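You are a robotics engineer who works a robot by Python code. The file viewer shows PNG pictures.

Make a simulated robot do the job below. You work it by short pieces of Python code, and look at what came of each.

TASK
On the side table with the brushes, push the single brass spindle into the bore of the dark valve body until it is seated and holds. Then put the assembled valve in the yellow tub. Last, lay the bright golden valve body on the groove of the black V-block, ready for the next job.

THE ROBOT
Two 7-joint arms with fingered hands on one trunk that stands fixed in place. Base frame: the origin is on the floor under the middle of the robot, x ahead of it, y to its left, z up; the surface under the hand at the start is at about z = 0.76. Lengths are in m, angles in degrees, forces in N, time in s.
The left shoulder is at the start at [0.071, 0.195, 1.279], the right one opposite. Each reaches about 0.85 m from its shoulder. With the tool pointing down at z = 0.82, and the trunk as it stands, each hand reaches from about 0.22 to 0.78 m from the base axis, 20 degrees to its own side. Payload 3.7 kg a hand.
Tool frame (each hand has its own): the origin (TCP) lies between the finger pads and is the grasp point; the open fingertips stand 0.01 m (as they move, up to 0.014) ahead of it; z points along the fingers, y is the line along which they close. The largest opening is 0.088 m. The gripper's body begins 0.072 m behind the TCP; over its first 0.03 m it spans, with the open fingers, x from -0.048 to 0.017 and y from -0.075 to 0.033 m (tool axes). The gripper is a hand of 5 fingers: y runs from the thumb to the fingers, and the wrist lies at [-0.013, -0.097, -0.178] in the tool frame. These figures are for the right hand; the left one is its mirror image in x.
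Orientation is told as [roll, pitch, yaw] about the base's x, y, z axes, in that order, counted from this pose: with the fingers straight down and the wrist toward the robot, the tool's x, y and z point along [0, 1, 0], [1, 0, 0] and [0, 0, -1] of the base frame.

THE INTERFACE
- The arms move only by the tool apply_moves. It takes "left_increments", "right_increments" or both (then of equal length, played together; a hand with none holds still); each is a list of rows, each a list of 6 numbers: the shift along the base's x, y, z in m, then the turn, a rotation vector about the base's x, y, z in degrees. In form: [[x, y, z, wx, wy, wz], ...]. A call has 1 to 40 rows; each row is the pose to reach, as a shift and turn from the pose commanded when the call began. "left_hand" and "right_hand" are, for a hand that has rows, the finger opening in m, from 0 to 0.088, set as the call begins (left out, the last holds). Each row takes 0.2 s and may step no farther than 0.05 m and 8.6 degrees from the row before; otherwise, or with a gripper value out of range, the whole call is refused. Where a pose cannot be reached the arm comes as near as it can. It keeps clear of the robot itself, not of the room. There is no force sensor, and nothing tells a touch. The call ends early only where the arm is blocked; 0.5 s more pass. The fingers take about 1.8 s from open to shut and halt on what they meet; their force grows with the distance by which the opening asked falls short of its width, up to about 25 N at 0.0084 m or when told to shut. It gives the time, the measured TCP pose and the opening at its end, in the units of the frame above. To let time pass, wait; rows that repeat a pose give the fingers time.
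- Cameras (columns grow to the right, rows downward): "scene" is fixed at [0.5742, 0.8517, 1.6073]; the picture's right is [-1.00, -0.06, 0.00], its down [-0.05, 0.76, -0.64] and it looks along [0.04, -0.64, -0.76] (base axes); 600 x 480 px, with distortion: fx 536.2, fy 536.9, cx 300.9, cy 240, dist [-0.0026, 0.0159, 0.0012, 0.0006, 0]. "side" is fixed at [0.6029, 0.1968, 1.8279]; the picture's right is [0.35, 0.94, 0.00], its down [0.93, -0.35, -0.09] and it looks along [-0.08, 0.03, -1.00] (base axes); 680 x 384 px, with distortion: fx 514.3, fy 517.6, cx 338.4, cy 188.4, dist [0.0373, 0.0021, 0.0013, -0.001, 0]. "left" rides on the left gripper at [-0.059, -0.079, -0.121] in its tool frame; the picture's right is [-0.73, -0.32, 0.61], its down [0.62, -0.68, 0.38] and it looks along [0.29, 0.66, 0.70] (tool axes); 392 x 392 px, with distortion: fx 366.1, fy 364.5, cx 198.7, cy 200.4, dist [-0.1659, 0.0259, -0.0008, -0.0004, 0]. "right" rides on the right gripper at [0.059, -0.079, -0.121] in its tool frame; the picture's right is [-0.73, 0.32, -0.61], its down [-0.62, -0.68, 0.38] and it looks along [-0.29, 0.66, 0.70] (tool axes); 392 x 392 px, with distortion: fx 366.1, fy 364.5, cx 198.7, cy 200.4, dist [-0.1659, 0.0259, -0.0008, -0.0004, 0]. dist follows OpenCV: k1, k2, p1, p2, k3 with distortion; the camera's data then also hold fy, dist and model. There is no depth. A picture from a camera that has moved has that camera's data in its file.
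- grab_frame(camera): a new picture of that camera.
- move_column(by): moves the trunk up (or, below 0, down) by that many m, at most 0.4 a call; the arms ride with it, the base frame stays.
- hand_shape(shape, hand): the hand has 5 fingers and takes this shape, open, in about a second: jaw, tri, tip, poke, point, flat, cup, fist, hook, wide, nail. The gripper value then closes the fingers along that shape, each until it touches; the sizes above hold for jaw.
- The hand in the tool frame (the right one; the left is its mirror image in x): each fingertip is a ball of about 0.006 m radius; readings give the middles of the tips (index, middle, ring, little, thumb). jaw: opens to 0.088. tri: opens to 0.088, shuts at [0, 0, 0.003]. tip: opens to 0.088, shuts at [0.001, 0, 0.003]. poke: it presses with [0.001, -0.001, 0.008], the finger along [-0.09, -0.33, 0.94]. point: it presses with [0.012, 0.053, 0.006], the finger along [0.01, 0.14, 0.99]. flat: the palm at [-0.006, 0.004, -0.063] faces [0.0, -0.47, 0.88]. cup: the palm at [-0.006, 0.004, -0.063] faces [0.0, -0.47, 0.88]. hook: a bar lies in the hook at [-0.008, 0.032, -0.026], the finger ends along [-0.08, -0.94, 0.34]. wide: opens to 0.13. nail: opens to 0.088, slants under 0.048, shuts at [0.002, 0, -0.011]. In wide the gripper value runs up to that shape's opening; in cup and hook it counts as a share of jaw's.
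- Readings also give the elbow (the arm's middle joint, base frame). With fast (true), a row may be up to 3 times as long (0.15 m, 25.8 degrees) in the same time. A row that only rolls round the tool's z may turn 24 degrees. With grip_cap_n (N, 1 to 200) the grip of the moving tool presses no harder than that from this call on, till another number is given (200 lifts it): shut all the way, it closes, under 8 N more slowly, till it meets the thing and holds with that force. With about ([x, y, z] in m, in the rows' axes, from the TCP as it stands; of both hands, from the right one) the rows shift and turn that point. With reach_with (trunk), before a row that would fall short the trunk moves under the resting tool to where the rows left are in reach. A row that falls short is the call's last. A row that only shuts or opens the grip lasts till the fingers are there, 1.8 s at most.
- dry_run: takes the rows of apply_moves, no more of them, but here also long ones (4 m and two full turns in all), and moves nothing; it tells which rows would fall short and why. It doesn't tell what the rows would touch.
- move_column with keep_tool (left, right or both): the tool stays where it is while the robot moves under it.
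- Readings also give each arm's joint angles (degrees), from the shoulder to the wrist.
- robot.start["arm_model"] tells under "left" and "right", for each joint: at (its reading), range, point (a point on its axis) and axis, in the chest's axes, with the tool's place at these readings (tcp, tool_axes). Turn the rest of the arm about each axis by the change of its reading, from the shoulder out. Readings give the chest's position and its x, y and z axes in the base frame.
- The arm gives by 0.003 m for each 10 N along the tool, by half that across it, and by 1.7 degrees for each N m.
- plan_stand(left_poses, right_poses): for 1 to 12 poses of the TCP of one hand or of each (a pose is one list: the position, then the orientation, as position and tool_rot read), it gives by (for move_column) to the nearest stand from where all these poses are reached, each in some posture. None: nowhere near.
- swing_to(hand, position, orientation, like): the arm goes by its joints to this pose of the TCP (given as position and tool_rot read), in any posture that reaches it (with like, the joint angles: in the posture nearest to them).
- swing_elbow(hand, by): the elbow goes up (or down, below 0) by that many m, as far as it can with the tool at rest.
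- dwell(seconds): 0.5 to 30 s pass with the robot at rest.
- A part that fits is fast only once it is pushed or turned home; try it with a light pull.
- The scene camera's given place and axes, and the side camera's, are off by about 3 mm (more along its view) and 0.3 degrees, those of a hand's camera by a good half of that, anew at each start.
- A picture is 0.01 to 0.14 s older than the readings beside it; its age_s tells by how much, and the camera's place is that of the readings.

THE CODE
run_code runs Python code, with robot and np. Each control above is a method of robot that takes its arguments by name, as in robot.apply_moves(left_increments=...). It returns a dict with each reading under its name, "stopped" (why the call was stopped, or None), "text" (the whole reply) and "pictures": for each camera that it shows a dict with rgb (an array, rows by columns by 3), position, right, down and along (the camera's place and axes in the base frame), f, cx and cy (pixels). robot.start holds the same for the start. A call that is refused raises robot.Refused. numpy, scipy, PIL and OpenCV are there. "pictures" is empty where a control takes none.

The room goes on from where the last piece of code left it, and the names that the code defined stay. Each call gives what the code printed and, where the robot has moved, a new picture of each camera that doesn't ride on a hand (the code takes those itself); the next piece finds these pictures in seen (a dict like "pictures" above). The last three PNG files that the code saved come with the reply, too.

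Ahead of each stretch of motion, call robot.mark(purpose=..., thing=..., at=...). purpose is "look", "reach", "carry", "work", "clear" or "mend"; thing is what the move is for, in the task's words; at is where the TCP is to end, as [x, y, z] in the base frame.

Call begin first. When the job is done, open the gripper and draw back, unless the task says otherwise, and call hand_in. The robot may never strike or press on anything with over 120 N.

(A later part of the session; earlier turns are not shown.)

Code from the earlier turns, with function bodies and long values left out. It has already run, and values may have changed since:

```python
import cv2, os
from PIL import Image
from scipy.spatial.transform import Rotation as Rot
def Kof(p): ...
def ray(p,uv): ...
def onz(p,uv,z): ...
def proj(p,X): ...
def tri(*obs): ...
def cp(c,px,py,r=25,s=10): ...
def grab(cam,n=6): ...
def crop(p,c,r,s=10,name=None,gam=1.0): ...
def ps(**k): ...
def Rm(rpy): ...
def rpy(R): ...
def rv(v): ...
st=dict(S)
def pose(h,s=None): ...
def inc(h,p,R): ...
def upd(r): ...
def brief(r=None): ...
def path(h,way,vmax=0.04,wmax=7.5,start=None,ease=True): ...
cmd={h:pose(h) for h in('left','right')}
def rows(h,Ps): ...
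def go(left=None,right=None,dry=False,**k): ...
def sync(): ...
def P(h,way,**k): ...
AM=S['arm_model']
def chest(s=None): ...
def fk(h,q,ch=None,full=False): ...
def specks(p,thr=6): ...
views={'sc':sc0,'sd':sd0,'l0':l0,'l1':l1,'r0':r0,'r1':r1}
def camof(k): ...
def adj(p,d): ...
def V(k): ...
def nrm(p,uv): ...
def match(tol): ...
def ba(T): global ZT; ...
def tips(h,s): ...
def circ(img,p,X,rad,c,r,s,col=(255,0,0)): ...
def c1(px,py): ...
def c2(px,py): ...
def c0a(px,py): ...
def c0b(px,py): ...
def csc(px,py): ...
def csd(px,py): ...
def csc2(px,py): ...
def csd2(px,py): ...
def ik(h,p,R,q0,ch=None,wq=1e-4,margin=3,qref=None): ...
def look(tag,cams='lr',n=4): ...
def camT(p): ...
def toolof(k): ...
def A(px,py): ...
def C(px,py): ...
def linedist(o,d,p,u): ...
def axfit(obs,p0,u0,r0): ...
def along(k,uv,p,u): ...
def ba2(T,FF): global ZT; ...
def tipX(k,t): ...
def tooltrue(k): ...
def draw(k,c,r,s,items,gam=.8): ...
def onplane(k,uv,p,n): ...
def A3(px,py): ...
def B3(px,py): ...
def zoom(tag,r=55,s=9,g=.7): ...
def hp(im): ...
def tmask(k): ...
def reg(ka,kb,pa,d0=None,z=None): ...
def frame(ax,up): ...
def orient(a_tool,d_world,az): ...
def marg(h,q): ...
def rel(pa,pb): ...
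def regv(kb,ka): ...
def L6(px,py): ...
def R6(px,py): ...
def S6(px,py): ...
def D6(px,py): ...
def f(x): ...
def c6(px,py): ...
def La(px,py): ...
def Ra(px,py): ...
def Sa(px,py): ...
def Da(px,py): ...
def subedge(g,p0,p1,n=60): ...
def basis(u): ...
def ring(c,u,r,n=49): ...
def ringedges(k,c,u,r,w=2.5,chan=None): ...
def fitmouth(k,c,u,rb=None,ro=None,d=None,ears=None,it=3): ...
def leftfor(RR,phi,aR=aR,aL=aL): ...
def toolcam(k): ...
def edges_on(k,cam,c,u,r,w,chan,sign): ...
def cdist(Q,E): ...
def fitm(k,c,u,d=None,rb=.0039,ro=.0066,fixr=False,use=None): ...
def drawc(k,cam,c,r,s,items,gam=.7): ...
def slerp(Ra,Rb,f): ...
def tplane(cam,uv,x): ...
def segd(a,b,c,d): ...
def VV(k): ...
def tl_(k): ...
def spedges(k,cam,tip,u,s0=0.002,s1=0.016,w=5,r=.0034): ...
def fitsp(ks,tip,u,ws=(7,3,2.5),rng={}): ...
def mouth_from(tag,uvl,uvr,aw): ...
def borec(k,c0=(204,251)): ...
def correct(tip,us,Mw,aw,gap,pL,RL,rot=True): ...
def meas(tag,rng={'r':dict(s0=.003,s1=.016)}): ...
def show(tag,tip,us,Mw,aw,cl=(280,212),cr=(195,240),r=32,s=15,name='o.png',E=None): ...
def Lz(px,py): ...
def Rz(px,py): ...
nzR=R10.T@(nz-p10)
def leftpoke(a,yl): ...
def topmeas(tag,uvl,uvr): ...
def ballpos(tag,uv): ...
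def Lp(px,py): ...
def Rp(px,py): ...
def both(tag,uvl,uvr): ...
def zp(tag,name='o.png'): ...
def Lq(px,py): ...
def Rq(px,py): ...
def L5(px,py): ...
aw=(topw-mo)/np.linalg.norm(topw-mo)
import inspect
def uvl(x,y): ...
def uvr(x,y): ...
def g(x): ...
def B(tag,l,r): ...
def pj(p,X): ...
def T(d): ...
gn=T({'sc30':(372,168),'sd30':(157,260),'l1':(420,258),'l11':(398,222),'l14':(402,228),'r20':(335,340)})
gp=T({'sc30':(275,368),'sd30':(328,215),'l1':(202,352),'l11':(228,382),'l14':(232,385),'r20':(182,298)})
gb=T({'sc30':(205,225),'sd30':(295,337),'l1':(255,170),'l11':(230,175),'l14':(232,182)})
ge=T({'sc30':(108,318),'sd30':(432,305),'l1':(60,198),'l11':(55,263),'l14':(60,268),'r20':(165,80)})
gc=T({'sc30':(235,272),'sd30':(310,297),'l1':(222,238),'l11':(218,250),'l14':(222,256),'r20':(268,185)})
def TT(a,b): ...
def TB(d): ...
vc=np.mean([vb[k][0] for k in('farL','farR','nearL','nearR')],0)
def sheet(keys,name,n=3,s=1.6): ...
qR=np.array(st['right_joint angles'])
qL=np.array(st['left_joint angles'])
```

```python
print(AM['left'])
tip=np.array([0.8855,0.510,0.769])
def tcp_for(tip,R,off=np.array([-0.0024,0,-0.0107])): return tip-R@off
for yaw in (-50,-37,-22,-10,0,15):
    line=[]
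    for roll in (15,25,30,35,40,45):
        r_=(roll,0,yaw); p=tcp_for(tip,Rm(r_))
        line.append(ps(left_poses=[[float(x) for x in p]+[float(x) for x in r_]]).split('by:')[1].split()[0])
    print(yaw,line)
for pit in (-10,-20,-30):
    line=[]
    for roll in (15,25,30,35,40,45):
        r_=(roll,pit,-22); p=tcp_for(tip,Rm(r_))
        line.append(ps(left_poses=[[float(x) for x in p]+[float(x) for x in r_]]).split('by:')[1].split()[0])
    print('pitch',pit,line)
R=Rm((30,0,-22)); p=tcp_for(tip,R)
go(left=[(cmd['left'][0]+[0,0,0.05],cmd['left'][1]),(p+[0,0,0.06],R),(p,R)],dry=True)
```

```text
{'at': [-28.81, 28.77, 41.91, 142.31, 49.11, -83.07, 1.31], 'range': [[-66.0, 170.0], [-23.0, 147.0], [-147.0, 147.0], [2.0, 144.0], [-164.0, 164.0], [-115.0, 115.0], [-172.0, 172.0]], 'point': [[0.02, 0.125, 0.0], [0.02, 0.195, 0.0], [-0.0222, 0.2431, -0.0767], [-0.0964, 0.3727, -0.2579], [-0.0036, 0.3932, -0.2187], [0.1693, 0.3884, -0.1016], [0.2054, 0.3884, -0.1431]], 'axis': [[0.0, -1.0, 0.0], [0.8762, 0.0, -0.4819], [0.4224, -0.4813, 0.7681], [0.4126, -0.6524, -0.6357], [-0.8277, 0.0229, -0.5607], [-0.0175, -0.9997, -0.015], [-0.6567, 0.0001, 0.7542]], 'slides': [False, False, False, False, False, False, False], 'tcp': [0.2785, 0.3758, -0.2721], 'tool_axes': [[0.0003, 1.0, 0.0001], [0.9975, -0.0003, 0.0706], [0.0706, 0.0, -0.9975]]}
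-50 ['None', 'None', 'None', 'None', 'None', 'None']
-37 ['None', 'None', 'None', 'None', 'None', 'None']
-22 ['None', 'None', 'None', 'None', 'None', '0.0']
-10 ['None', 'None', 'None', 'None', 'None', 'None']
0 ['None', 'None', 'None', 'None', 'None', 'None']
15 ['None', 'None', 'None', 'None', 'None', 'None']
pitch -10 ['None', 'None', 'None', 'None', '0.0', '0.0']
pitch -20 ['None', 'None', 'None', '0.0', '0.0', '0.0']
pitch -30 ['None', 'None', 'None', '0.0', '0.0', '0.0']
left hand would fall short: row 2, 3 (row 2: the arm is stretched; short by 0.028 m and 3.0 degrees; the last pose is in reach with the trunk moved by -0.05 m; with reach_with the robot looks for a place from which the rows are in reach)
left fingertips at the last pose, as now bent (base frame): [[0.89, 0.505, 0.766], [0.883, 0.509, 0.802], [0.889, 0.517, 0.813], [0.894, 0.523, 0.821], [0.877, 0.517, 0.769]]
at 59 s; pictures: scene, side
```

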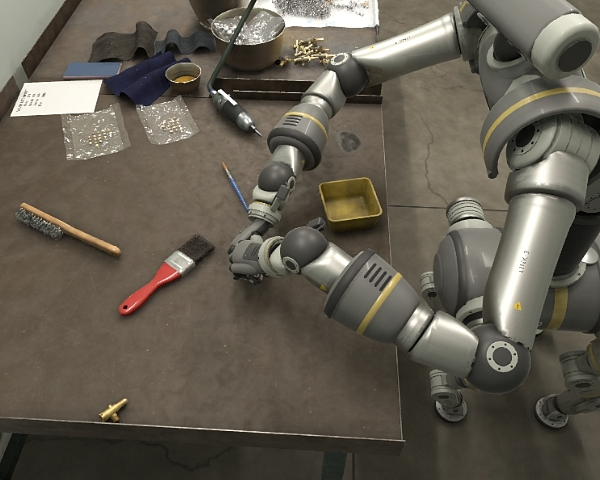

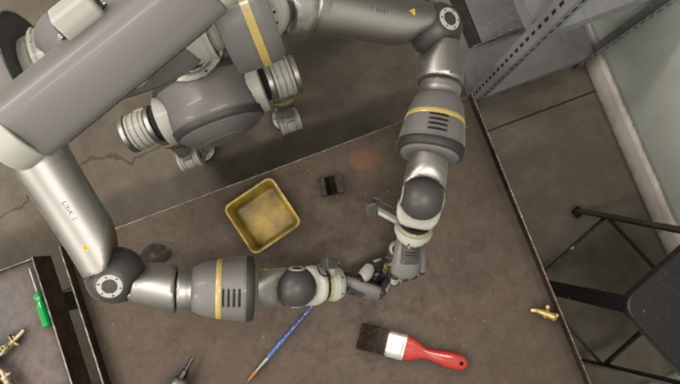

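```python
import re
def dry(h,way):
    r=robot.dry_run(**{h+'_increments':rows(h,way)}); return r['text'].split('\n')[0]
for r_ in [(35,0,-22),(30,0,-22),(25,0,-22),(20,0,-22),(15,0,-22),(10,0,-22),(0,0,-22),(25,0,-37),(20,0,-37),(20,-10,-22),(10,-10,-22)]:
    R=Rm(r_); p=tcp_for(tip,R)
    print(r_,dry('left',[(cmd['left'][0]+[0,0,0.05],cmd['left'][1]),(p,R)]))
```

```text
(35, 0, -22) left hand would fall short: row 2 (row 2: the arm is stretched; short by 0.027 m and 3.0 degrees; the last pose is in reach with the trunk moved by -0.05 m; with reach_with the robot looks for a place from which the rows are in reach)
(30, 0, -22) left hand would fall short: row 2 (row 2: the arm is stretched; short by 0.039 m and 4.0 degrees; the last pose is in reach with the trunk moved by -0.05 m; with reach_with the robot looks for a place from which the rows are in reach)
(25, 0, -22) left hand would fall short: row 2 (row 2: the arm is stretched; short by 0.053 m and 5.0 degrees; no clear posture reaches the last pose from here; with reach_with the robot looks for a place from which the rows are in reach)
(20, 0, -22) left hand would fall short: row 2 (row 2: the arm is stretched; short by 0.064 m and 5.0 degrees; no clear posture reaches the last pose from here; with reach_with the robot looks for a place from which the rows are in reach)
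(15, 0, -22) left hand would fall short: row 2 (row 2: the arm is stretched; short by 0.073 m and 6.0 degrees; no clear posture reaches the last pose from here; with reach_with the robot looks for a place from which the rows are in reach)
(10, 0, -22) left hand would fall short: row 2 (row 2: the arm is stretched; short by 0.082 m and 5.0 degrees; no clear posture reaches the last pose from here; with reach_with the robot looks for a place from which the rows are in reach)
(0, 0, -22) left hand would fall short: row 2 (row 2: the arm is stretched; short by 0.098 m and 6.0 degrees; no clear posture reaches the last pose from here; with reach_with the robot looks for a place from which the rows are in reach)
(25, 0, -37) left hand would fall short: row 2 (row 2: the arm is stretched; short by 0.074 m and 10.0 degrees; no clear posture reaches the last pose from here; with reach_with the robot looks for a place from which the rows are in reach)
(20, 0, -37) left hand would fall short: row 2 (row 2: the arm is stretched; short by 0.084 m and 10.0 degrees; no clear posture reaches the last pose from here; with reach_with the robot looks for a place from which the rows are in reach)
(20, -10, -22) left hand would fall short: row 2 (row 2: the arm is stretched; short by 0.052 m and 4.0 degrees; no clear posture reaches the last pose from here; with reach_with the robot looks for a place from which the rows are in reach)
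(10, -10, -22) left hand would fall short: row 2 (row 2: the arm is stretched; short by 0.072 m and 6.0 degrees; no clear posture reaches the last pose from here; with reach_with the robot looks for a place from which the rows are in reach)
at 59 s; pictures: scene, side
```

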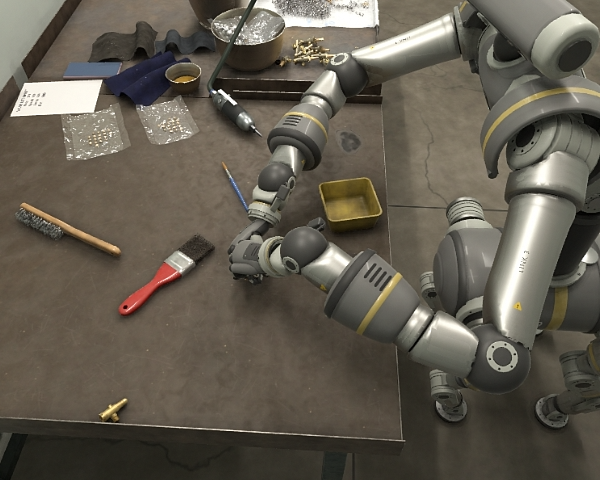

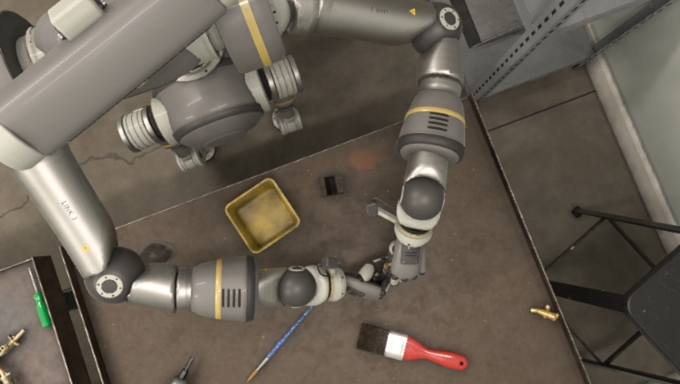

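```python
def U(v): v=np.array(v,float); return v/np.linalg.norm(v)
def dirv(az,el): az,el=np.radians([az,el]); return np.array([np.cos(az)*np.cos(el),np.sin(az)*np.cos(el),np.sin(el)])
def frame(a,pt): a=U(a); pt=U(pt-a*(pt@a)); return np.stack([a,pt,np.cross(a,pt)],1)
B0=frame(dirv(53,13),gp[0]-gc[0])
C0=gc[0].copy()
def place(Rp,tipw,az,phi,cz=0.786,along=0.004):
    a=dirv(az,0); B1=frame(a,dirv(az+90,phi)); D=B1@B0.T
    C1=np.array([vc[0],vc[1],cz])+a*along
    return C1+D@(tcp_for(tipw,Rp)-C0),D@Rp
rng=np.random.default_rng(0)
for rp in [(30,0,-22),(45,0,-22)]:
  Rp=Rm(rp)
  for az in (-11,169):
    for phi in (-15,0,15):
        p,R=place(Rp,tip,az,phi)
        q,e=ik('left',p,R,qL); pp,RR,pts=fk('left',q,full=True)
        print(rp,az,phi,p.round(3),np.round(rpy(R)),q.round(),round(e,4),'elb',pts[3].round(2),'wr',(p+R@[0.013,-0.097,-0.178]).round(2),'cam',(p+R@[-0.059,-0.079,-0.121]).round(2))
```

```text
(30, 0, -22) -11 -15 [0.495 0.219 0.775] [ 22.  21. -85.] [ 68.  68. -44. 136.  80. -81. -52.] 0.0 elb [0.32 0.5  0.96] wr [0.5  0.25 0.98] cam [0.44 0.27 0.91]
(30, 0, -22) -11 0 [0.496 0.221 0.776] [ 27.  35. -83.] [ 77.  61. -54. 139.  68. -96. -42.] 0.0 elb [0.36 0.47 0.94] wr [0.49 0.2  0.98] cam [0.44 0.24 0.92]
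(30, 0, -22) -11 15 [0.496 0.224 0.778] [ 34.  49. -78.] [  88.   54.  -70.  139.   60. -108.  -33.] 0.0 elb [0.4  0.45 0.94] wr [0.49 0.15 0.97] cam [0.43 0.21 0.92]
(30, 0, -22) 169 -15 [0.519 0.208 0.775] [22. 21. 95.] [  91.   58.  -69.  136.   61. -112.  141.] 0.0 elb [0.39 0.46 0.96] wr [0.51 0.18 0.98] cam [0.57 0.15 0.91]
(30, 0, -22) 169 0 [0.518 0.205 0.776] [27. 35. 97.] [  66.   58.  -39.  134.   65. -108.  128.] 0.0 elb [0.34 0.47 0.91] wr [0.52 0.23 0.98] cam [0.58 0.19 0.92]
(30, 0, -22) 169 15 [0.518 0.203 0.778] [ 34.  49. 102.] [ 60.  65. -34. 130.  77. -92. 120.] 0.0 elb [0.31 0.49 0.94] wr [0.53 0.27 0.97] cam [0.59 0.22 0.92]
(45, 0, -22) -11 -15 [0.498 0.218 0.776] [ 37.  21. -85.] [ 73.  75. -54. 141.  70. -69. -56.] 0.0107 elb [0.31 0.51 0.99] wr [0.46 0.25 0.97] cam [0.42 0.28 0.9 ]
(45, 0, -22) -11 0 [0.498 0.221 0.778] [ 42.  35. -83.] [ 74.  61. -54. 141.  58. -94. -50.] 0.0216 elb [0.35 0.47 0.93] wr [0.45 0.2  0.97] cam [0.41 0.25 0.9 ]
(45, 0, -22) -11 15 [0.499 0.223 0.779] [ 49.  49. -78.] [  81.   51.  -67.  141.   46. -112.  -44.] 0.0208 elb [0.39 0.44 0.91] wr [0.44 0.15 0.96] cam [0.41 0.22 0.91]
(45, 0, -22) 169 -15 [0.516 0.208 0.776] [37. 21. 95.] [  98.   56.  -74.  127.   75. -112.  131.] 0.0 elb [0.41 0.45 0.97] wr [0.55 0.18 0.97] cam [0.6  0.15 0.9 ]
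(45, 0, -22) 169 0 [0.516 0.206 0.778] [42. 35. 97.] [  74.   56.  -45.  125.   76. -112.  118.] 0.0 elb [0.37 0.46 0.92] wr [0.56 0.23 0.97] cam [0.6  0.18 0.9 ]
(45, 0, -22) 169 15 [0.516 0.204 0.779] [ 49.  49. 102.] [  69.   61.  -40.  121.   86. -100.  108.] 0.0 elb [0.34 0.48 0.93] wr [0.57 0.28 0.96] cam [0.61 0.21 0.91]
at 59 s; pictures: none, as the robot has not moved
```

```python
p1,R0=cmd['left']
Rpre=Rm((40,0,-22))
pA=p1+aw*0.03; pB=np.array([0.735,0.345,0.865]); RB=slerp(R0,Rpre,0.35) if slerp.__code__.co_argcount==3 else None
Ps=[(p1,R0)]*3+P('left',[(pA,R0),(pB,RB)],vmax=0.025)
print(len(Ps),dry('left',Ps))
robot.mark(purpose='clear',thing='brass spindle',at=[float(x) for x in pB])
go(left=Ps,left_hand=0.02,grip_cap_n=8)
print(brief())
look('31')
```

```text
9 every row is in reach
left [0.7337, 0.3438, 0.8641] [5.3, -4.6, -29.2] w 0.0204 q [75.9, 63.0, -28.5, 100.7, 70.9, -64.5, -7.5] elb [0.352, 0.4848, 0.9595]
right [0.6931, 0.2735, 0.7947] [61.9, 2.2, 22.1] w 0.0028 q [105.0, 3.1, -93.1, 70.1, -97.6, 12.5, -118.9] elb [0.5355, -0.1833, 0.9404]
t 61.7 stopped None chest [0.2113, 0.0002, 1.0799]
None
at 62 s; pictures: scene, side, h.png
```

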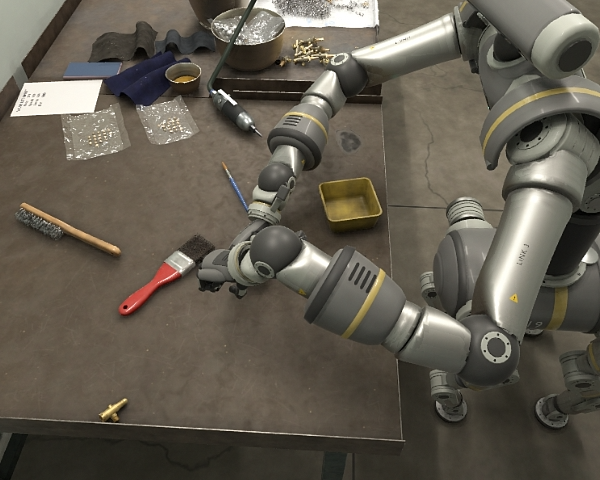

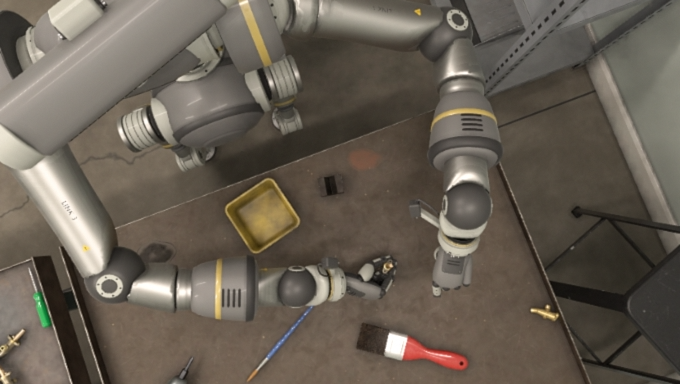

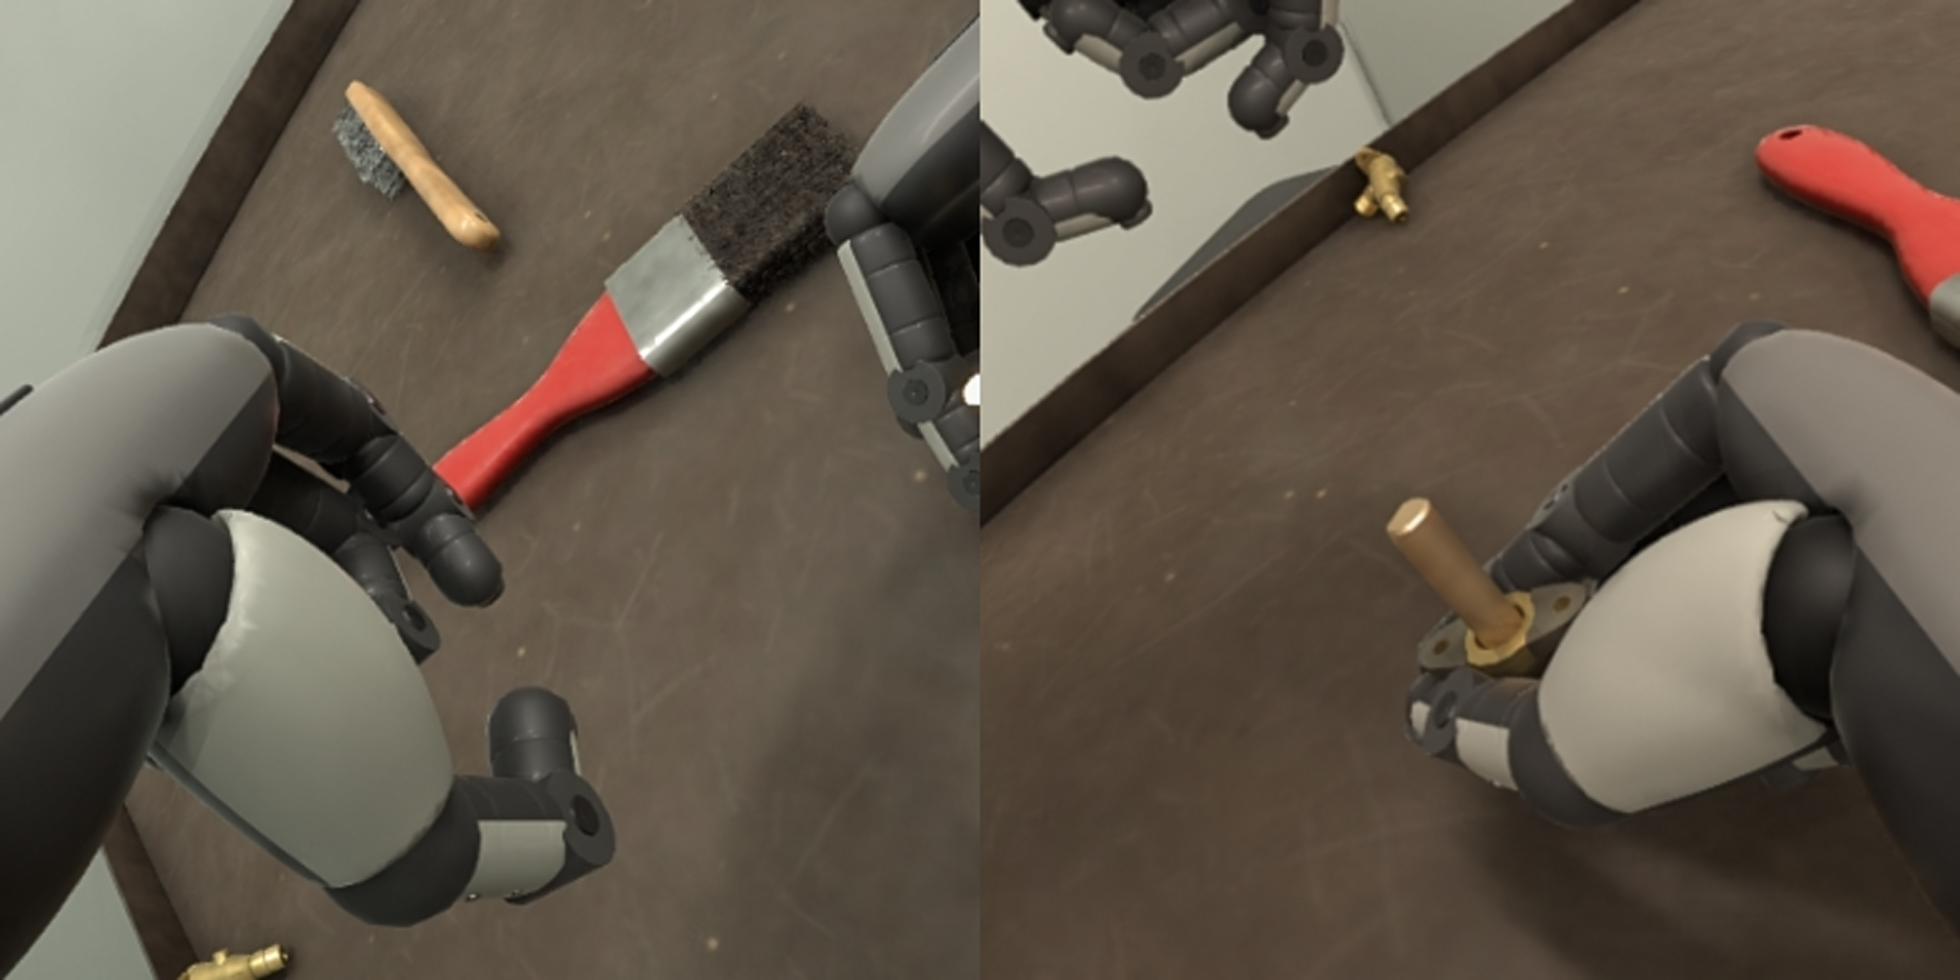

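```python
def campose(h,p,R,k):
    v=dict(VV(k)); p0,R0=toolof(k); D=R@R0.T
    v['position']=p+D@(np.array(v['position'])-p0)
    for n in('right','down','along'): v[n]=D@np.array(v[n])
    return v
Rpre=Rm((43,0,-22))
for off in ([0,0,0.06],[-0.015,-0.015,0.06],[-0.02,-0.005,0.06],[-0.03,0,0.06]):
    p=tcp_for(tip+off,Rpre); v=campose('left',p,Rpre,'l31')
    print(off,p,[pj(v,x[0]).round() for x in (gn,gp,gb,ge)],dry('left',P('left',[(p,Rpre)])))
Rt=Rm((0,5,55)); pt_=np.array([0.5185,0.067,0.845])+Rt[:,0]*0.003
p0,R0=cmd['right']
PR=P('right',[(p0+[-0.003,-0.003,0.03],R0),(np.array([0.61,0.17,0.875]),slerp(R0,Rt,0.5)),(np.array([0.53,0.08,0.868]),slerp(R0,Rt,0.93)),(pt_,Rt)],vmax=0.03,wmax=7)
print(len(PR),dry('right',PR))
q=np.array(st['right_joint angles'])
for p,R in PR:
    q,e=ik('right',p,R,q); pts=fk('right',q,full=True)[2]; print(p.round(3),q.round(),round(e,4),pts[3].round(2),'nz',(p+R@nzR).round(3))
```

```text
[0, 0, 0.06] [0.8899 0.5164 0.8212] [array([313., 221.]), array([306., 286.]), array([268., 252.]), array([252., 300.])] every row is in reach
[-0.015, -0.015, 0.06] [0.8749 0.5014 0.8212] [array([292., 248.]), array([286., 307.]), array([251., 275.]), array([236., 319.])] every row is in reach
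[-0.02, -0.005, 0.06] [0.8699 0.5114 0.8212] [array([285., 229.]), array([279., 288.]), array([245., 257.]), array([230., 300.])] every row is in reach
[-0.03, 0, 0.06] [0.8599 0.5164 0.8212] [array([271., 219.]), array([266., 276.]), array([233., 246.]), array([219., 288.])] every row is in reach
13 every row is in reach
[0.691 0.272 0.808] [ 105.    4.  -92.   73. -103.   14. -113.] 0.0 [ 0.54 -0.19  0.94] nz [0.7   0.251 0.775]
[0.683 0.262 0.828] [ 106.    7.  -89.   79. -114.   20. -104.] 0.0 [ 0.54 -0.2   0.95] nz [0.693 0.239 0.797]
[0.668 0.243 0.838] [ 108.   10.  -88.   87. -122.   28.  -99.] 0.0 [ 0.54 -0.22  0.96] nz [0.68  0.218 0.809]
[0.653 0.224 0.847] [ 111.   13.  -88.   94. -127.   35.  -96.] 0.0 [ 0.54 -0.24  0.97] nz [0.667 0.197 0.822]
[0.638 0.206 0.857] [ 114.   15.  -89.  101. -129.   42.  -95.] 0.0 [ 0.55 -0.25  0.99] nz [0.654 0.176 0.836]
[0.623 0.187 0.866] [ 117.   16.  -90.  107. -130.   49.  -94.] 0.0 [ 0.55 -0.26  1.01] nz [0.641 0.155 0.85 ]
[0.608 0.168 0.875] [ 121.   18.  -91.  112. -130.   55.  -94.] 0.0 [ 0.55 -0.27  1.03] nz [0.628 0.135 0.862]
[0.591 0.148 0.873] [ 124.   18.  -93.  117. -131.   61.  -94.] 0.0 [ 0.55 -0.27  1.05] nz [0.612 0.115 0.865]
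[0.574 0.129 0.872] [ 126.   18.  -95.  122. -132.   67.  -93.] 0.0 [ 0.55 -0.27  1.06] nz [0.595 0.095 0.869]
[0.556 0.109 0.87 ] [ 129.   18.  -97.  127. -133.   73.  -92.] 0.0 [ 0.55 -0.27  1.08] nz [0.578 0.076 0.872]
[0.539 0.09  0.869] [ 132.   17. -100.  132. -133.   79.  -91.] 0.0 [ 0.55 -0.26  1.09] nz [0.561 0.057 0.875]
[0.523 0.075 0.856] [ 133.   15. -103.  135. -135.   85.  -90.] 0.0 [ 0.56 -0.25  1.09] nz [0.546 0.043 0.867]
[0.517 0.069 0.844] [ 132.   13. -105.  136. -137.   87.  -89.] 0.0 [ 0.56 -0.24  1.09] nz [0.539 0.039 0.856]
at 62 s; pictures: scene, side
```

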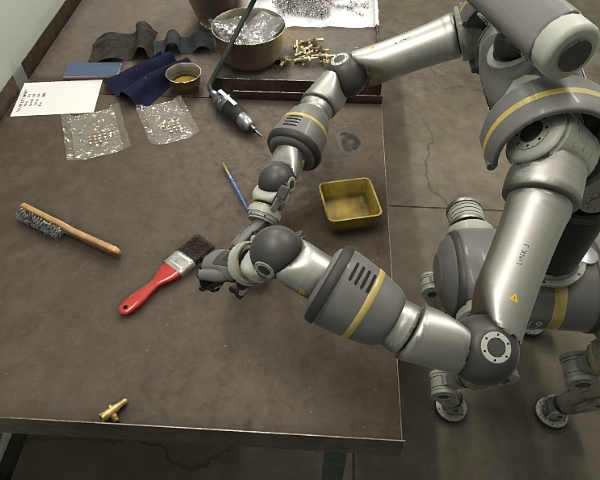

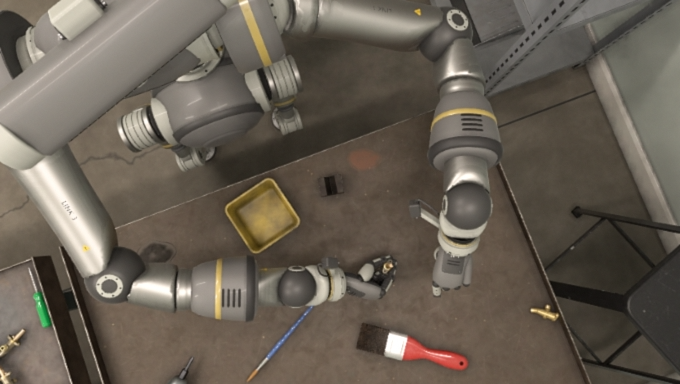

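```python
Rpre=Rm((43,0,-22)); ppre=tcp_for(tip+[-0.01,-0.01,0.06],Rpre)
PL=P('left',[(ppre,Rpre)],vmax=0.02,wmax=5)
print(len(PL),len(PR))
robot.mark(purpose='carry',thing='assembled valve',at=[float(x) for x in pt_])
go(left=PL,right=PR)
print(brief())
look('32',n=6)
```

```text
22 13
!! left err 0.03233927793534104 time_s: 66.1
left_position: [0.8568, 0.4842, 0.8402]
left_tool_rot: [86.5, -7.9, -6.6]
left_grip_width: 0.0208
left_shape: nail
left_fingertips: [[-0.0024, 0.0159, -0.0113], [0.0064, -0.0033, -0.0399], [0.0212, -0.006, -0.0466], [0.0295, -0.0067, -0.0521], [-0.0016, -0.0168, -0.0124]]
left_joint angles: [85.0, 39.3, -52.8, 65.7, -36.9, -64.6, 16.7]
left_elbow: [0.4397, 0.3877, 0.901]
right_position: [0.5173, 0.0682, 0.8464]
right_tool_rot: [-10.5, -2.9, 35.0]
right_grip_width: 0.0
right_shape: tip
right_fingertips: [[0.0021, 0.0031, 0.0032], [-0.0071, -0.0022, -0.0489], [-0.0209, -0.0029, -0.0
!! right err 0.002336569968316195 time_s: 66.1
left_position: [0.8568, 0.4842, 0.8402]
left_tool_rot: [86.5, -7.9, -6.6]
left_grip_width: 0.0208
left_shape: nail
left_fingertips: [[-0.0024, 0.0159, -0.0113], [0.0064, -0.0033, -0.0399], [0.0212, -0.006, -0.0466], [0.0295, -0.0067, -0.0521], [-0.0016, -0.0168, -0.0124]]
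left_joint angles: [85.0, 39.3, -52.8, 65.7, -36.9, -64.6, 16.7]
left_elbow: [0.4397, 0.3877, 0.901]
right_position: [0.5173, 0.0682, 0.8464]
right_tool_rot: [-10.5, -2.9, 35.0]
right_grip_width: 0.0
right_shape: tip
right_fingertips: [[0.0021, 0.0031, 0.0032], [-0.0071, -0.0022, -0.0489], [-0.0209, -0.0029, -0.0
left [0.8568, 0.4842, 0.8402] [86.5, -7.9, -6.6] w 0.0208 q [85.0, 39.3, -52.8, 65.7, -36.9, -64.6, 16.7] elb [0.4397, 0.3877, 0.901]
right [0.5173, 0.0682, 0.8464] [-10.5, -2.9, 35.0] w 0.0 q [133.7, 12.7, -105.7, 136.1, -136.0, 86.2, -88.3] elb [0.5572, -0.2397, 1.098]
t 66.1 stopped stopped in row 20 (left hand): the arm was blocked; the commanded pose is now the measured one chest [0.211, 0.0002, 1.0801]
None
at 66 s; pictures: scene, side, h.png
```

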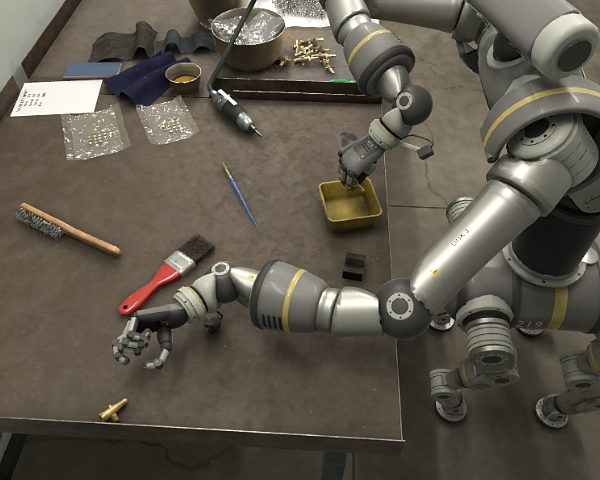

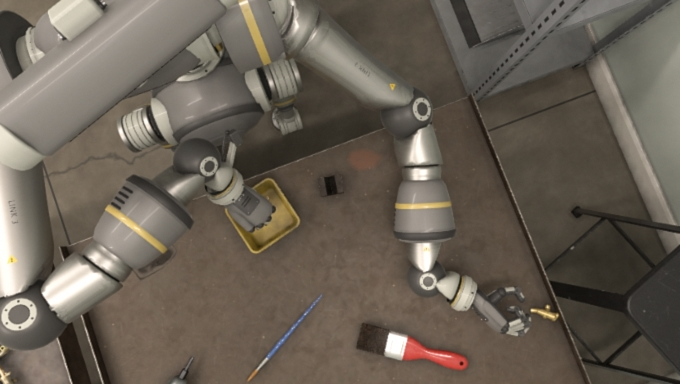

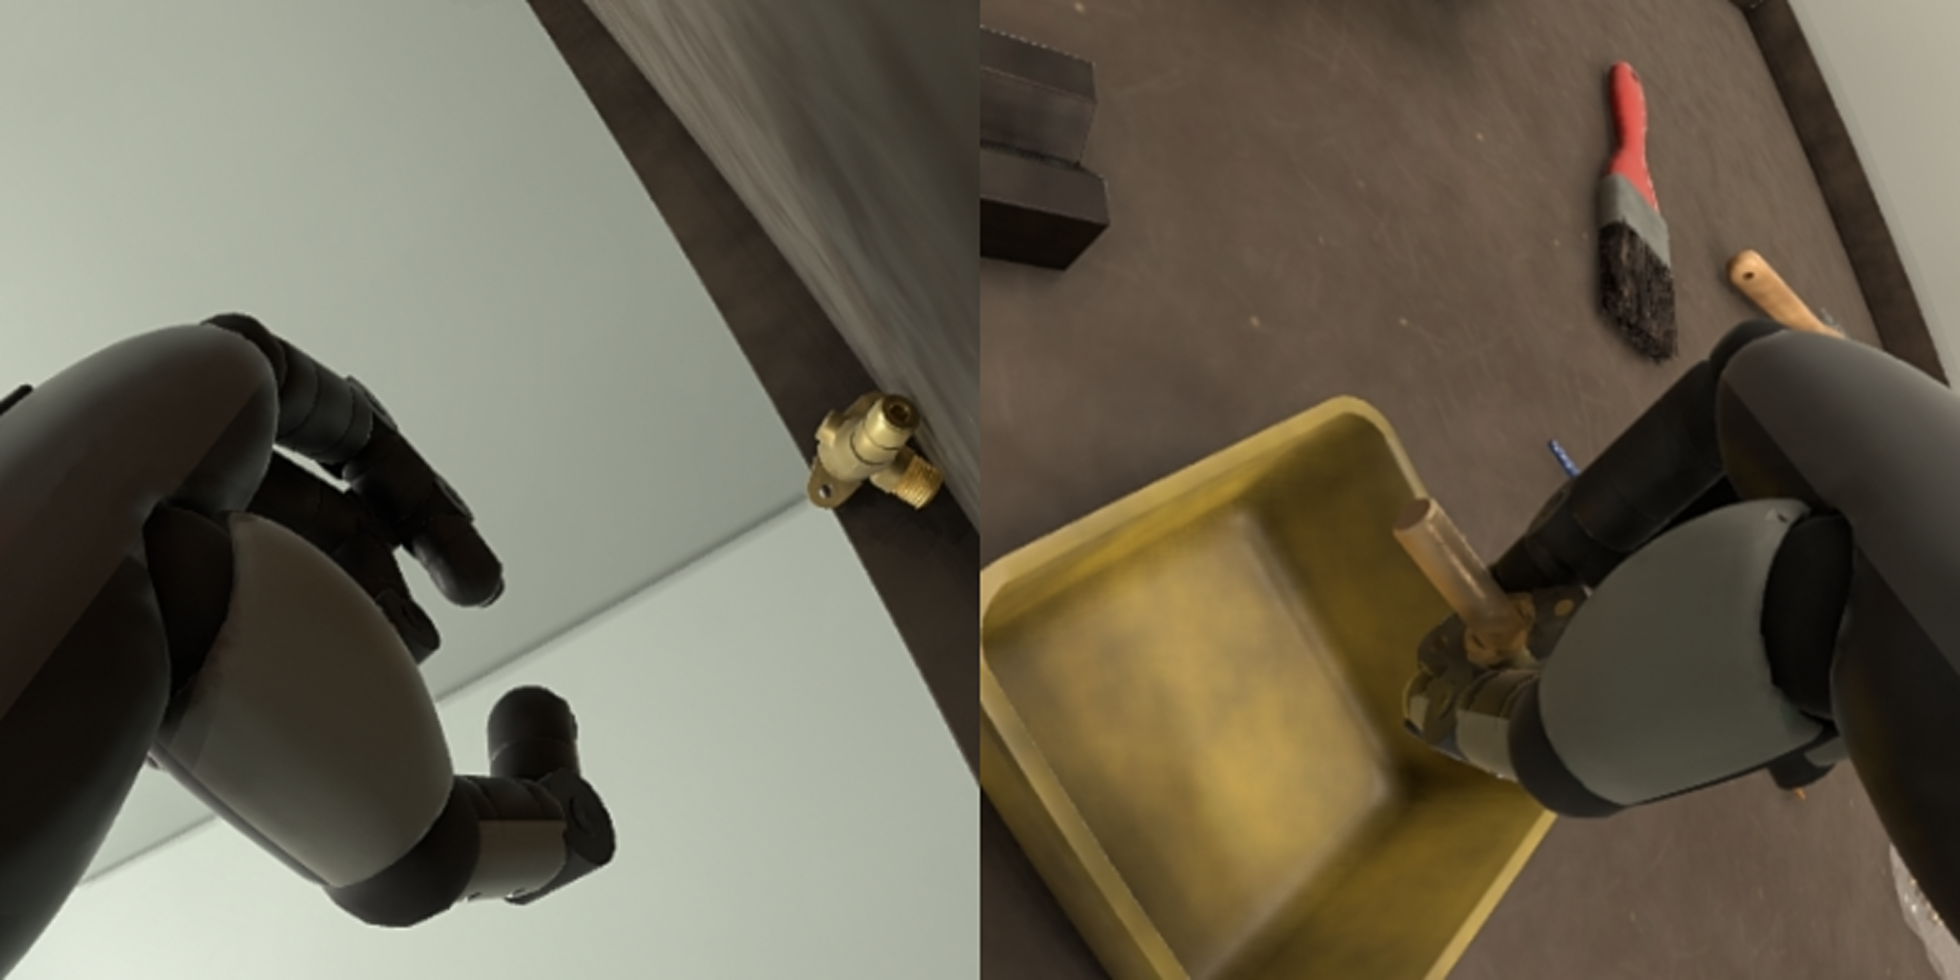

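```python
print(R0)
R0=np.array([[0,1,0],[1,0,0],[0,0,-1.]])
print(st['text'])
look('33',n=3)
views['sc33']=grab('scene',4); views['sd33']=grab('side',4)
print(views['l33']['position'], views['r33']['sd'], views['r32']['sd'])
Image.fromarray(np.hstack([crop(views['sc33'],(352,190),50,8),crop(views['sd33'],(262,212),50,8)])).save('c.png')
```

```text
[[-0.1473  0.9266 -0.3459]
 [ 0.4468  0.3744  0.8125]
 [ 0.8824 -0.0349 -0.4692]]
time_s: 66.1
left_position: [0.8568, 0.4842, 0.8402]
left_tool_rot: [86.5, -7.9, -6.6]
left_grip_width: 0.0208
left_shape: nail
left_fingertips: [[-0.0024, 0.0159, -0.0113], [0.0064, -0.0033, -0.0399], [0.0212, -0.006, -0.0466], [0.0295, -0.0067, -0.0521], [-0.0016, -0.0168, -0.0124]]
left_joint angles: [85.0, 39.3, -52.8, 65.7, -36.9, -64.6, 16.7]
left_elbow: [0.4397, 0.3877, 0.901]
right_position: [0.5173, 0.0682, 0.8464]
right_tool_rot: [-10.5, -2.9, 35.0]
right_grip_width: 0.0
right_shape: tip
right_fingertips: [[0.0021, 0.0031, 0.0032], [-0.0071, -0.0022, -0.0489], [-0.0209, -0.0029, -0.0543], [-0.0306, -0.0035, -0.0593], [-0.0001, -0.0052, 0.0015]]
right_joint angles: [133.7, 12.7, -105.7, 136.1, -136.0, 86.2, -88.3]
right_elbow: [0.5572, -0.2397, 1.098]
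left joints allow a turn about the tool's z of: [90.0, -50.0]
right joints allow a turn about the tool's z of: [290.0, -60.0]
trunk travel left (down, up): [-0.097, 0.318]
chest position: [0.211, 0.0002, 1.0801]
chest axes: [[0.7977, 0.0, -0.6031], [0.0, 1.0, 0.0], [0.6031, 0.0, 0.7977]]
stopped in row 20 (left hand): the arm was blocked; the commanded pose is now the measured one
[0.7719 0.368  0.7784] 2.867044631991529 1.8894119860497156
at 66 s; pictures: h.png, c.png
```

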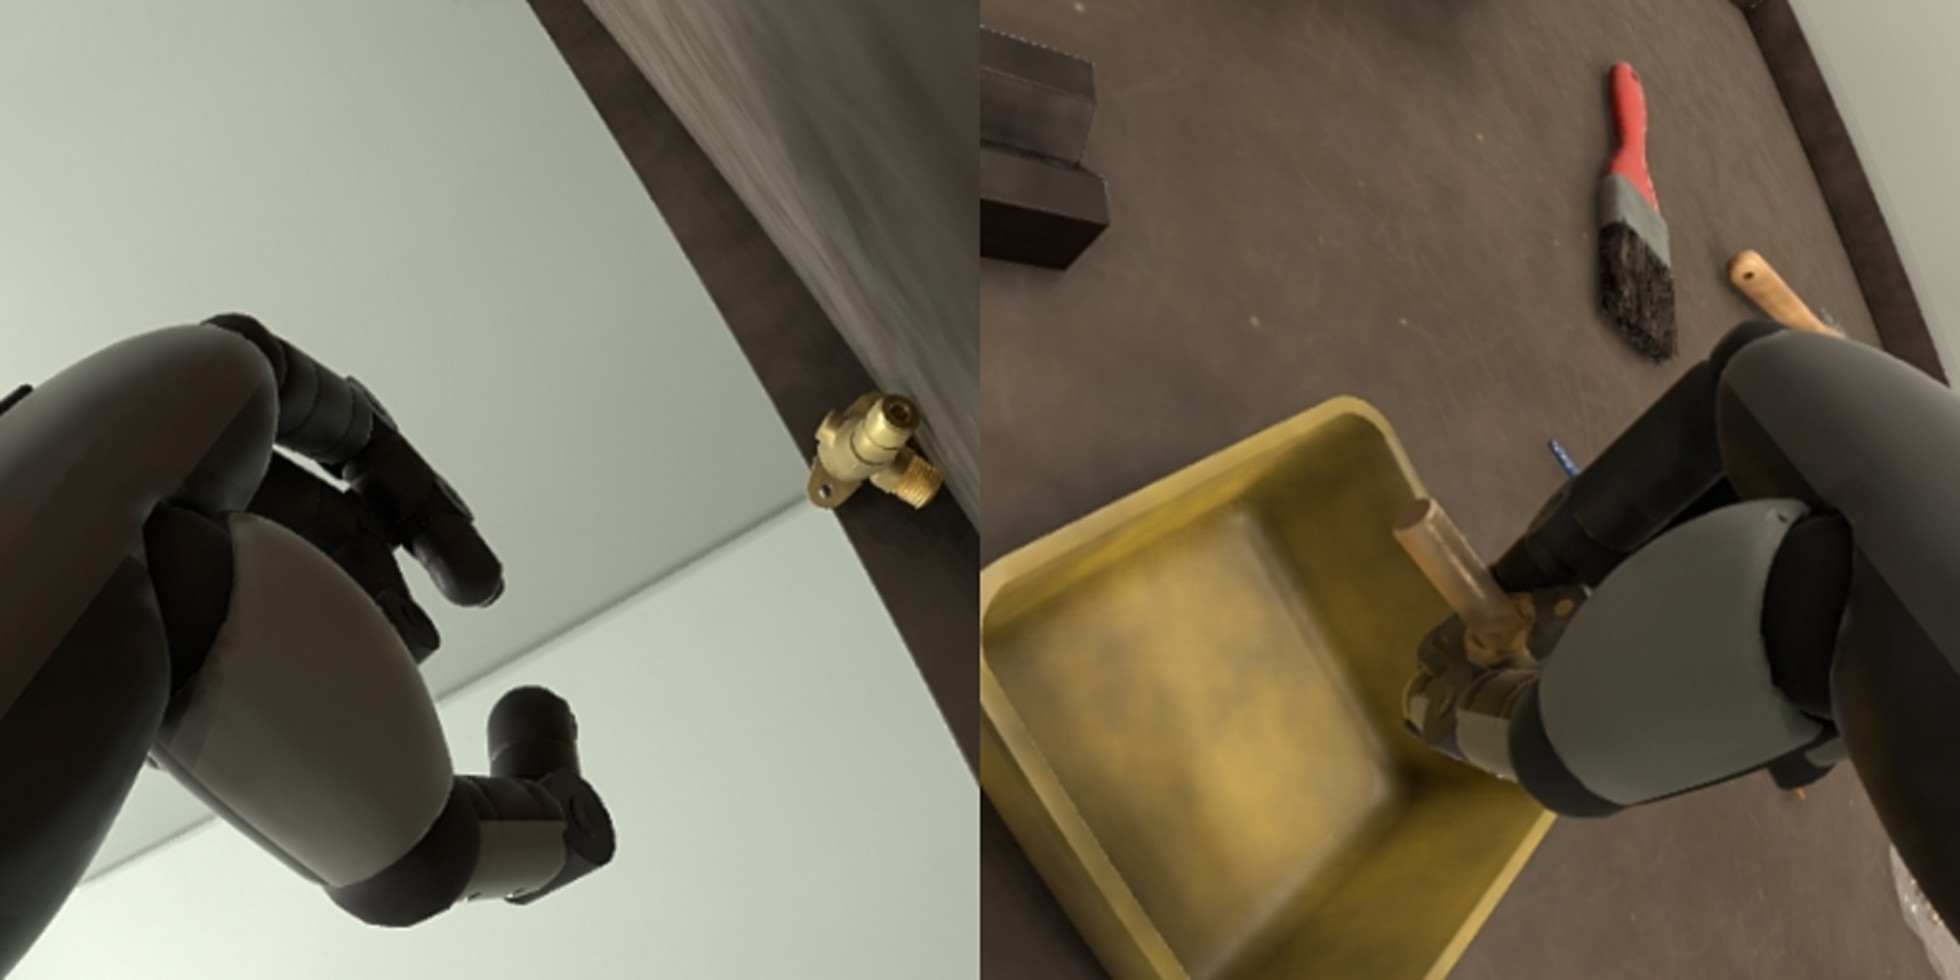

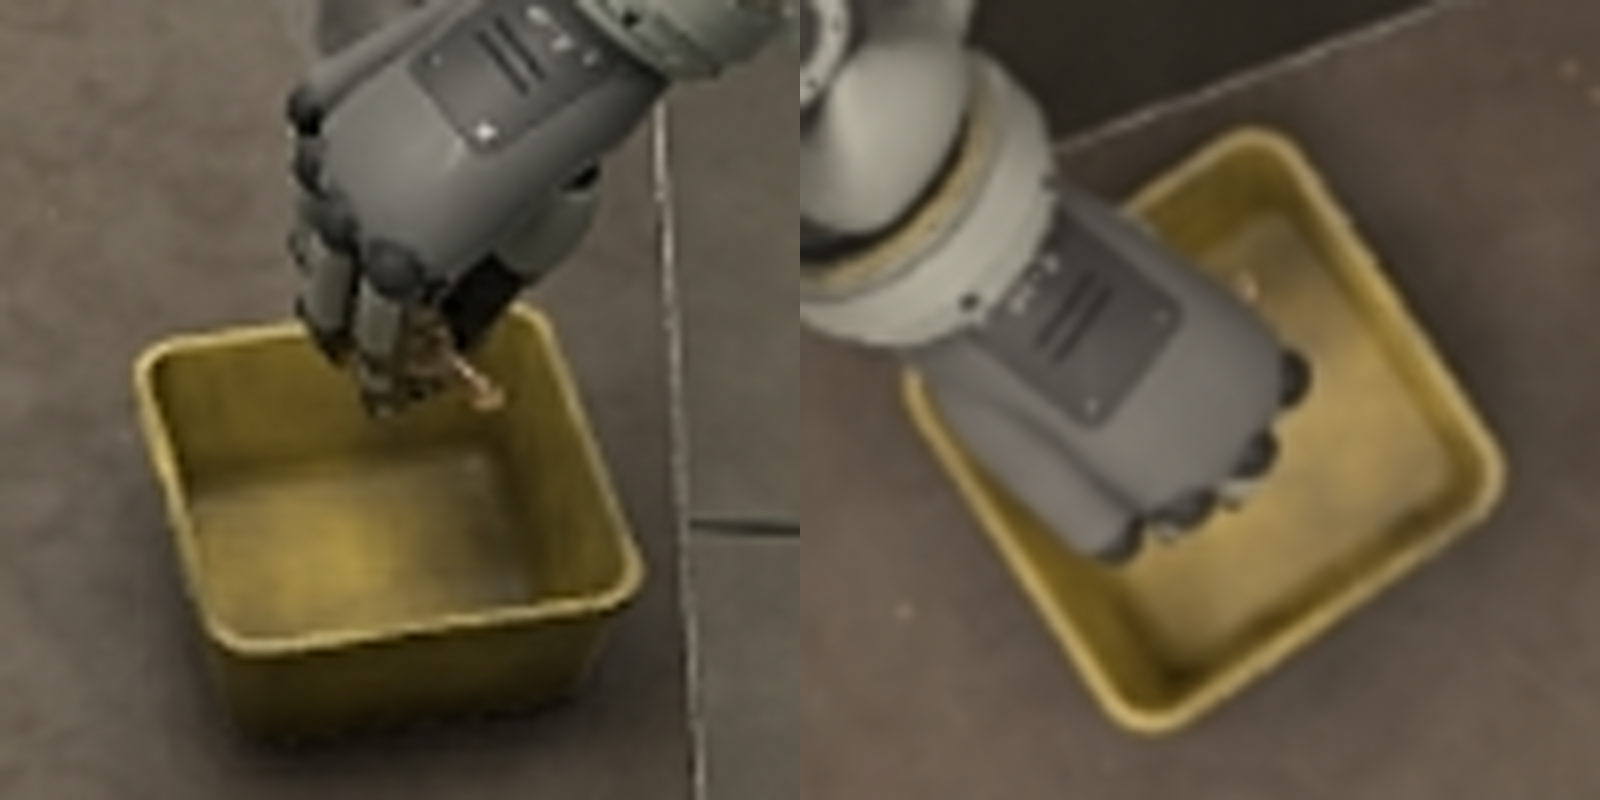

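```python
_RB=np.array([[0,1,0],[1,0,0],[0,0,-1.]])
def Rm(r,_B=_RB.copy()): return Rot.from_euler('xyz',r,degrees=True).as_matrix()@_B
def rpy(R,_B=_RB.copy()): return Rot.from_matrix(R@_B.T).as_euler('xyz',degrees=True)
R0=_RB.copy()
sync()
for h in cmd:
    q=np.array(st[h+'_joint angles']); p,R=fk(h,q); print(h,cmd[h][0],rpy(cmd[h][1]),'fk',p,rpy(R))
print('cam check',cmd['left'][0]+cmd['left'][1]@[-0.059,-0.079,-0.121],views['l33']['position'])
# any other helper globals overwritten?
import dis
names=set()
for n,f in list(globals().items()):
    if callable(f) and hasattr(f,'__code__') and n in('go','P','path','rows','look','grab','crop','cp','c6','V','VV','adj','both','tri','ray','onz','proj','fk','ik','chest','toolof','tooltrue','camT','regv','Kof','brief','pose','ring','drawc','circ','rv','slerp','camof'):
        g_=[x for x in f.__code__.co_names if x in globals() and not callable(globals()[x]) and not inspect.ismodule(globals()[x])]
        print(n,g_,end=' | ')
print()
qL=np.array(st['left_joint angles']); qR=np.array(st['right_joint angles'])
for r_ in [(45,0,-22),(40,0,-22),(35,0,-22),(30,0,-22),(25,0,-22),(20,0,-22),(30,0,-35)]:
    R=Rm(r_); p=tcp_for(tip,R)
    q,e=ik('left',p,R,qL); pts=fk('left',q,full=True)[2]
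    print('L',r_,p.round(4),q.round(),round(e,4),'elb',pts[3].round(3),'wr',pts[5].round(3),'cam z',(p+R@[-0.059,-0.079,-0.121])[2].round(3))
    print('    ',dry('left',[(cmd['left'][0]+[0,0,0.03],cmd['left'][1]),(p+[-0.01,-0.01,0.05],R),(p,R)])[:200])
```

```text
left [0.8568 0.4842 0.8402] [86.5 -7.9 -6.6] fk [0.8567 0.4845 0.8391] [86.5695 -8.0603 -6.4245]
right [0.5173 0.0682 0.8464] [-10.5  -2.9  35. ] fk [0.517  0.0686 0.846 ] [-10.507   -2.8093  34.95  ]
cam check [0.7718 0.3688 0.7783] [0.7719 0.368  0.7784]
crop [] | Kof [] | ray [] | onz [] | proj [] | tri [] | cp [] | grab ['robot'] | rv [] | pose ['st'] | brief ['st'] | path ['r_'] | rows ['cmd'] | go ['robot', 'cmd'] | P ['cmd'] | chest ['st'] | fk ['AM'] | camof [] | adj [] | V ['views', 'cal', 'pic'] | circ [] | ik ['AM', 'x'] | look ['views', 'st', 'STS'] | camT [] | toolof ['views', 'HE'] | tooltrue ['views', 'pic', 'HE'] | ring [] | regv ['views', 'cal', 'x', 'pic'] | c6 [] | drawc ['views'] | slerp [] | VV ['pic', 'views', 'cal'] | both ['views', 'cal'] | 
L (45, 0, -22) [0.889  0.5186 0.7631] [ 91.  42. -44.  48.  32. -35. -27.] 0.0 elb [0.452 0.402 0.933] wr [0.755 0.447 0.898] cam z 0.807
     every row is in reach
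L (40, 0, -22) [0.8888 0.5181 0.7623] [ 91.  40. -37.  44.  38. -38. -37.] 0.0 elb [0.459 0.393 0.931] wr [0.76  0.457 0.907] cam z 0.817
     every row is in reach
L (35, 0, -22) [0.8885 0.5175 0.7616] [ 93.  37. -31.  40.  42. -41. -44.] 0.0 elb [0.468 0.385 0.936] wr [0.764 0.469 0.914] cam z 0.827
     every row is in reach
L (30, 0, -22) [0.8883 0.5169 0.7609] [ 96.  35. -26.  33.  45. -44. -51.] 0.0 elb [0.48  0.375 0.945] wr [0.769 0.481 0.921] cam z 0.836
     every row is in reach
L (25, 0, -22) [0.888  0.5162 0.7603] [101.  33. -22.  23.  48. -45. -58.] 0.0 elb [0.497 0.365 0.967] wr [0.774 0.493 0.927] cam z 0.845
     every row is in reach
L (20, 0, -22) [0.8877 0.5155 0.7598] [108.  31. -30.  11.  60. -44. -65.] 0.0048 elb [0.511 0.355 0.997] wr [0.774 0.503 0.931] cam z 0.853
     left hand would fall short: row 3 (row 3: the arm is stretched; short by 0.006 m and 0.0 degrees; the last pose is in reach with the trunk moved by -0.05 m; with reach_with the robot looks for a place
L (30, 0, -35) [0.8898 0.5161 0.7609] [101.  35. -29.  22.  66. -44. -79.] 0.0 elb [0.492 0.373 0.97 ] wr [0.766 0.508 0.921] cam z 0.836
     every row is in reach
at 66 s; pictures: scene, side
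```

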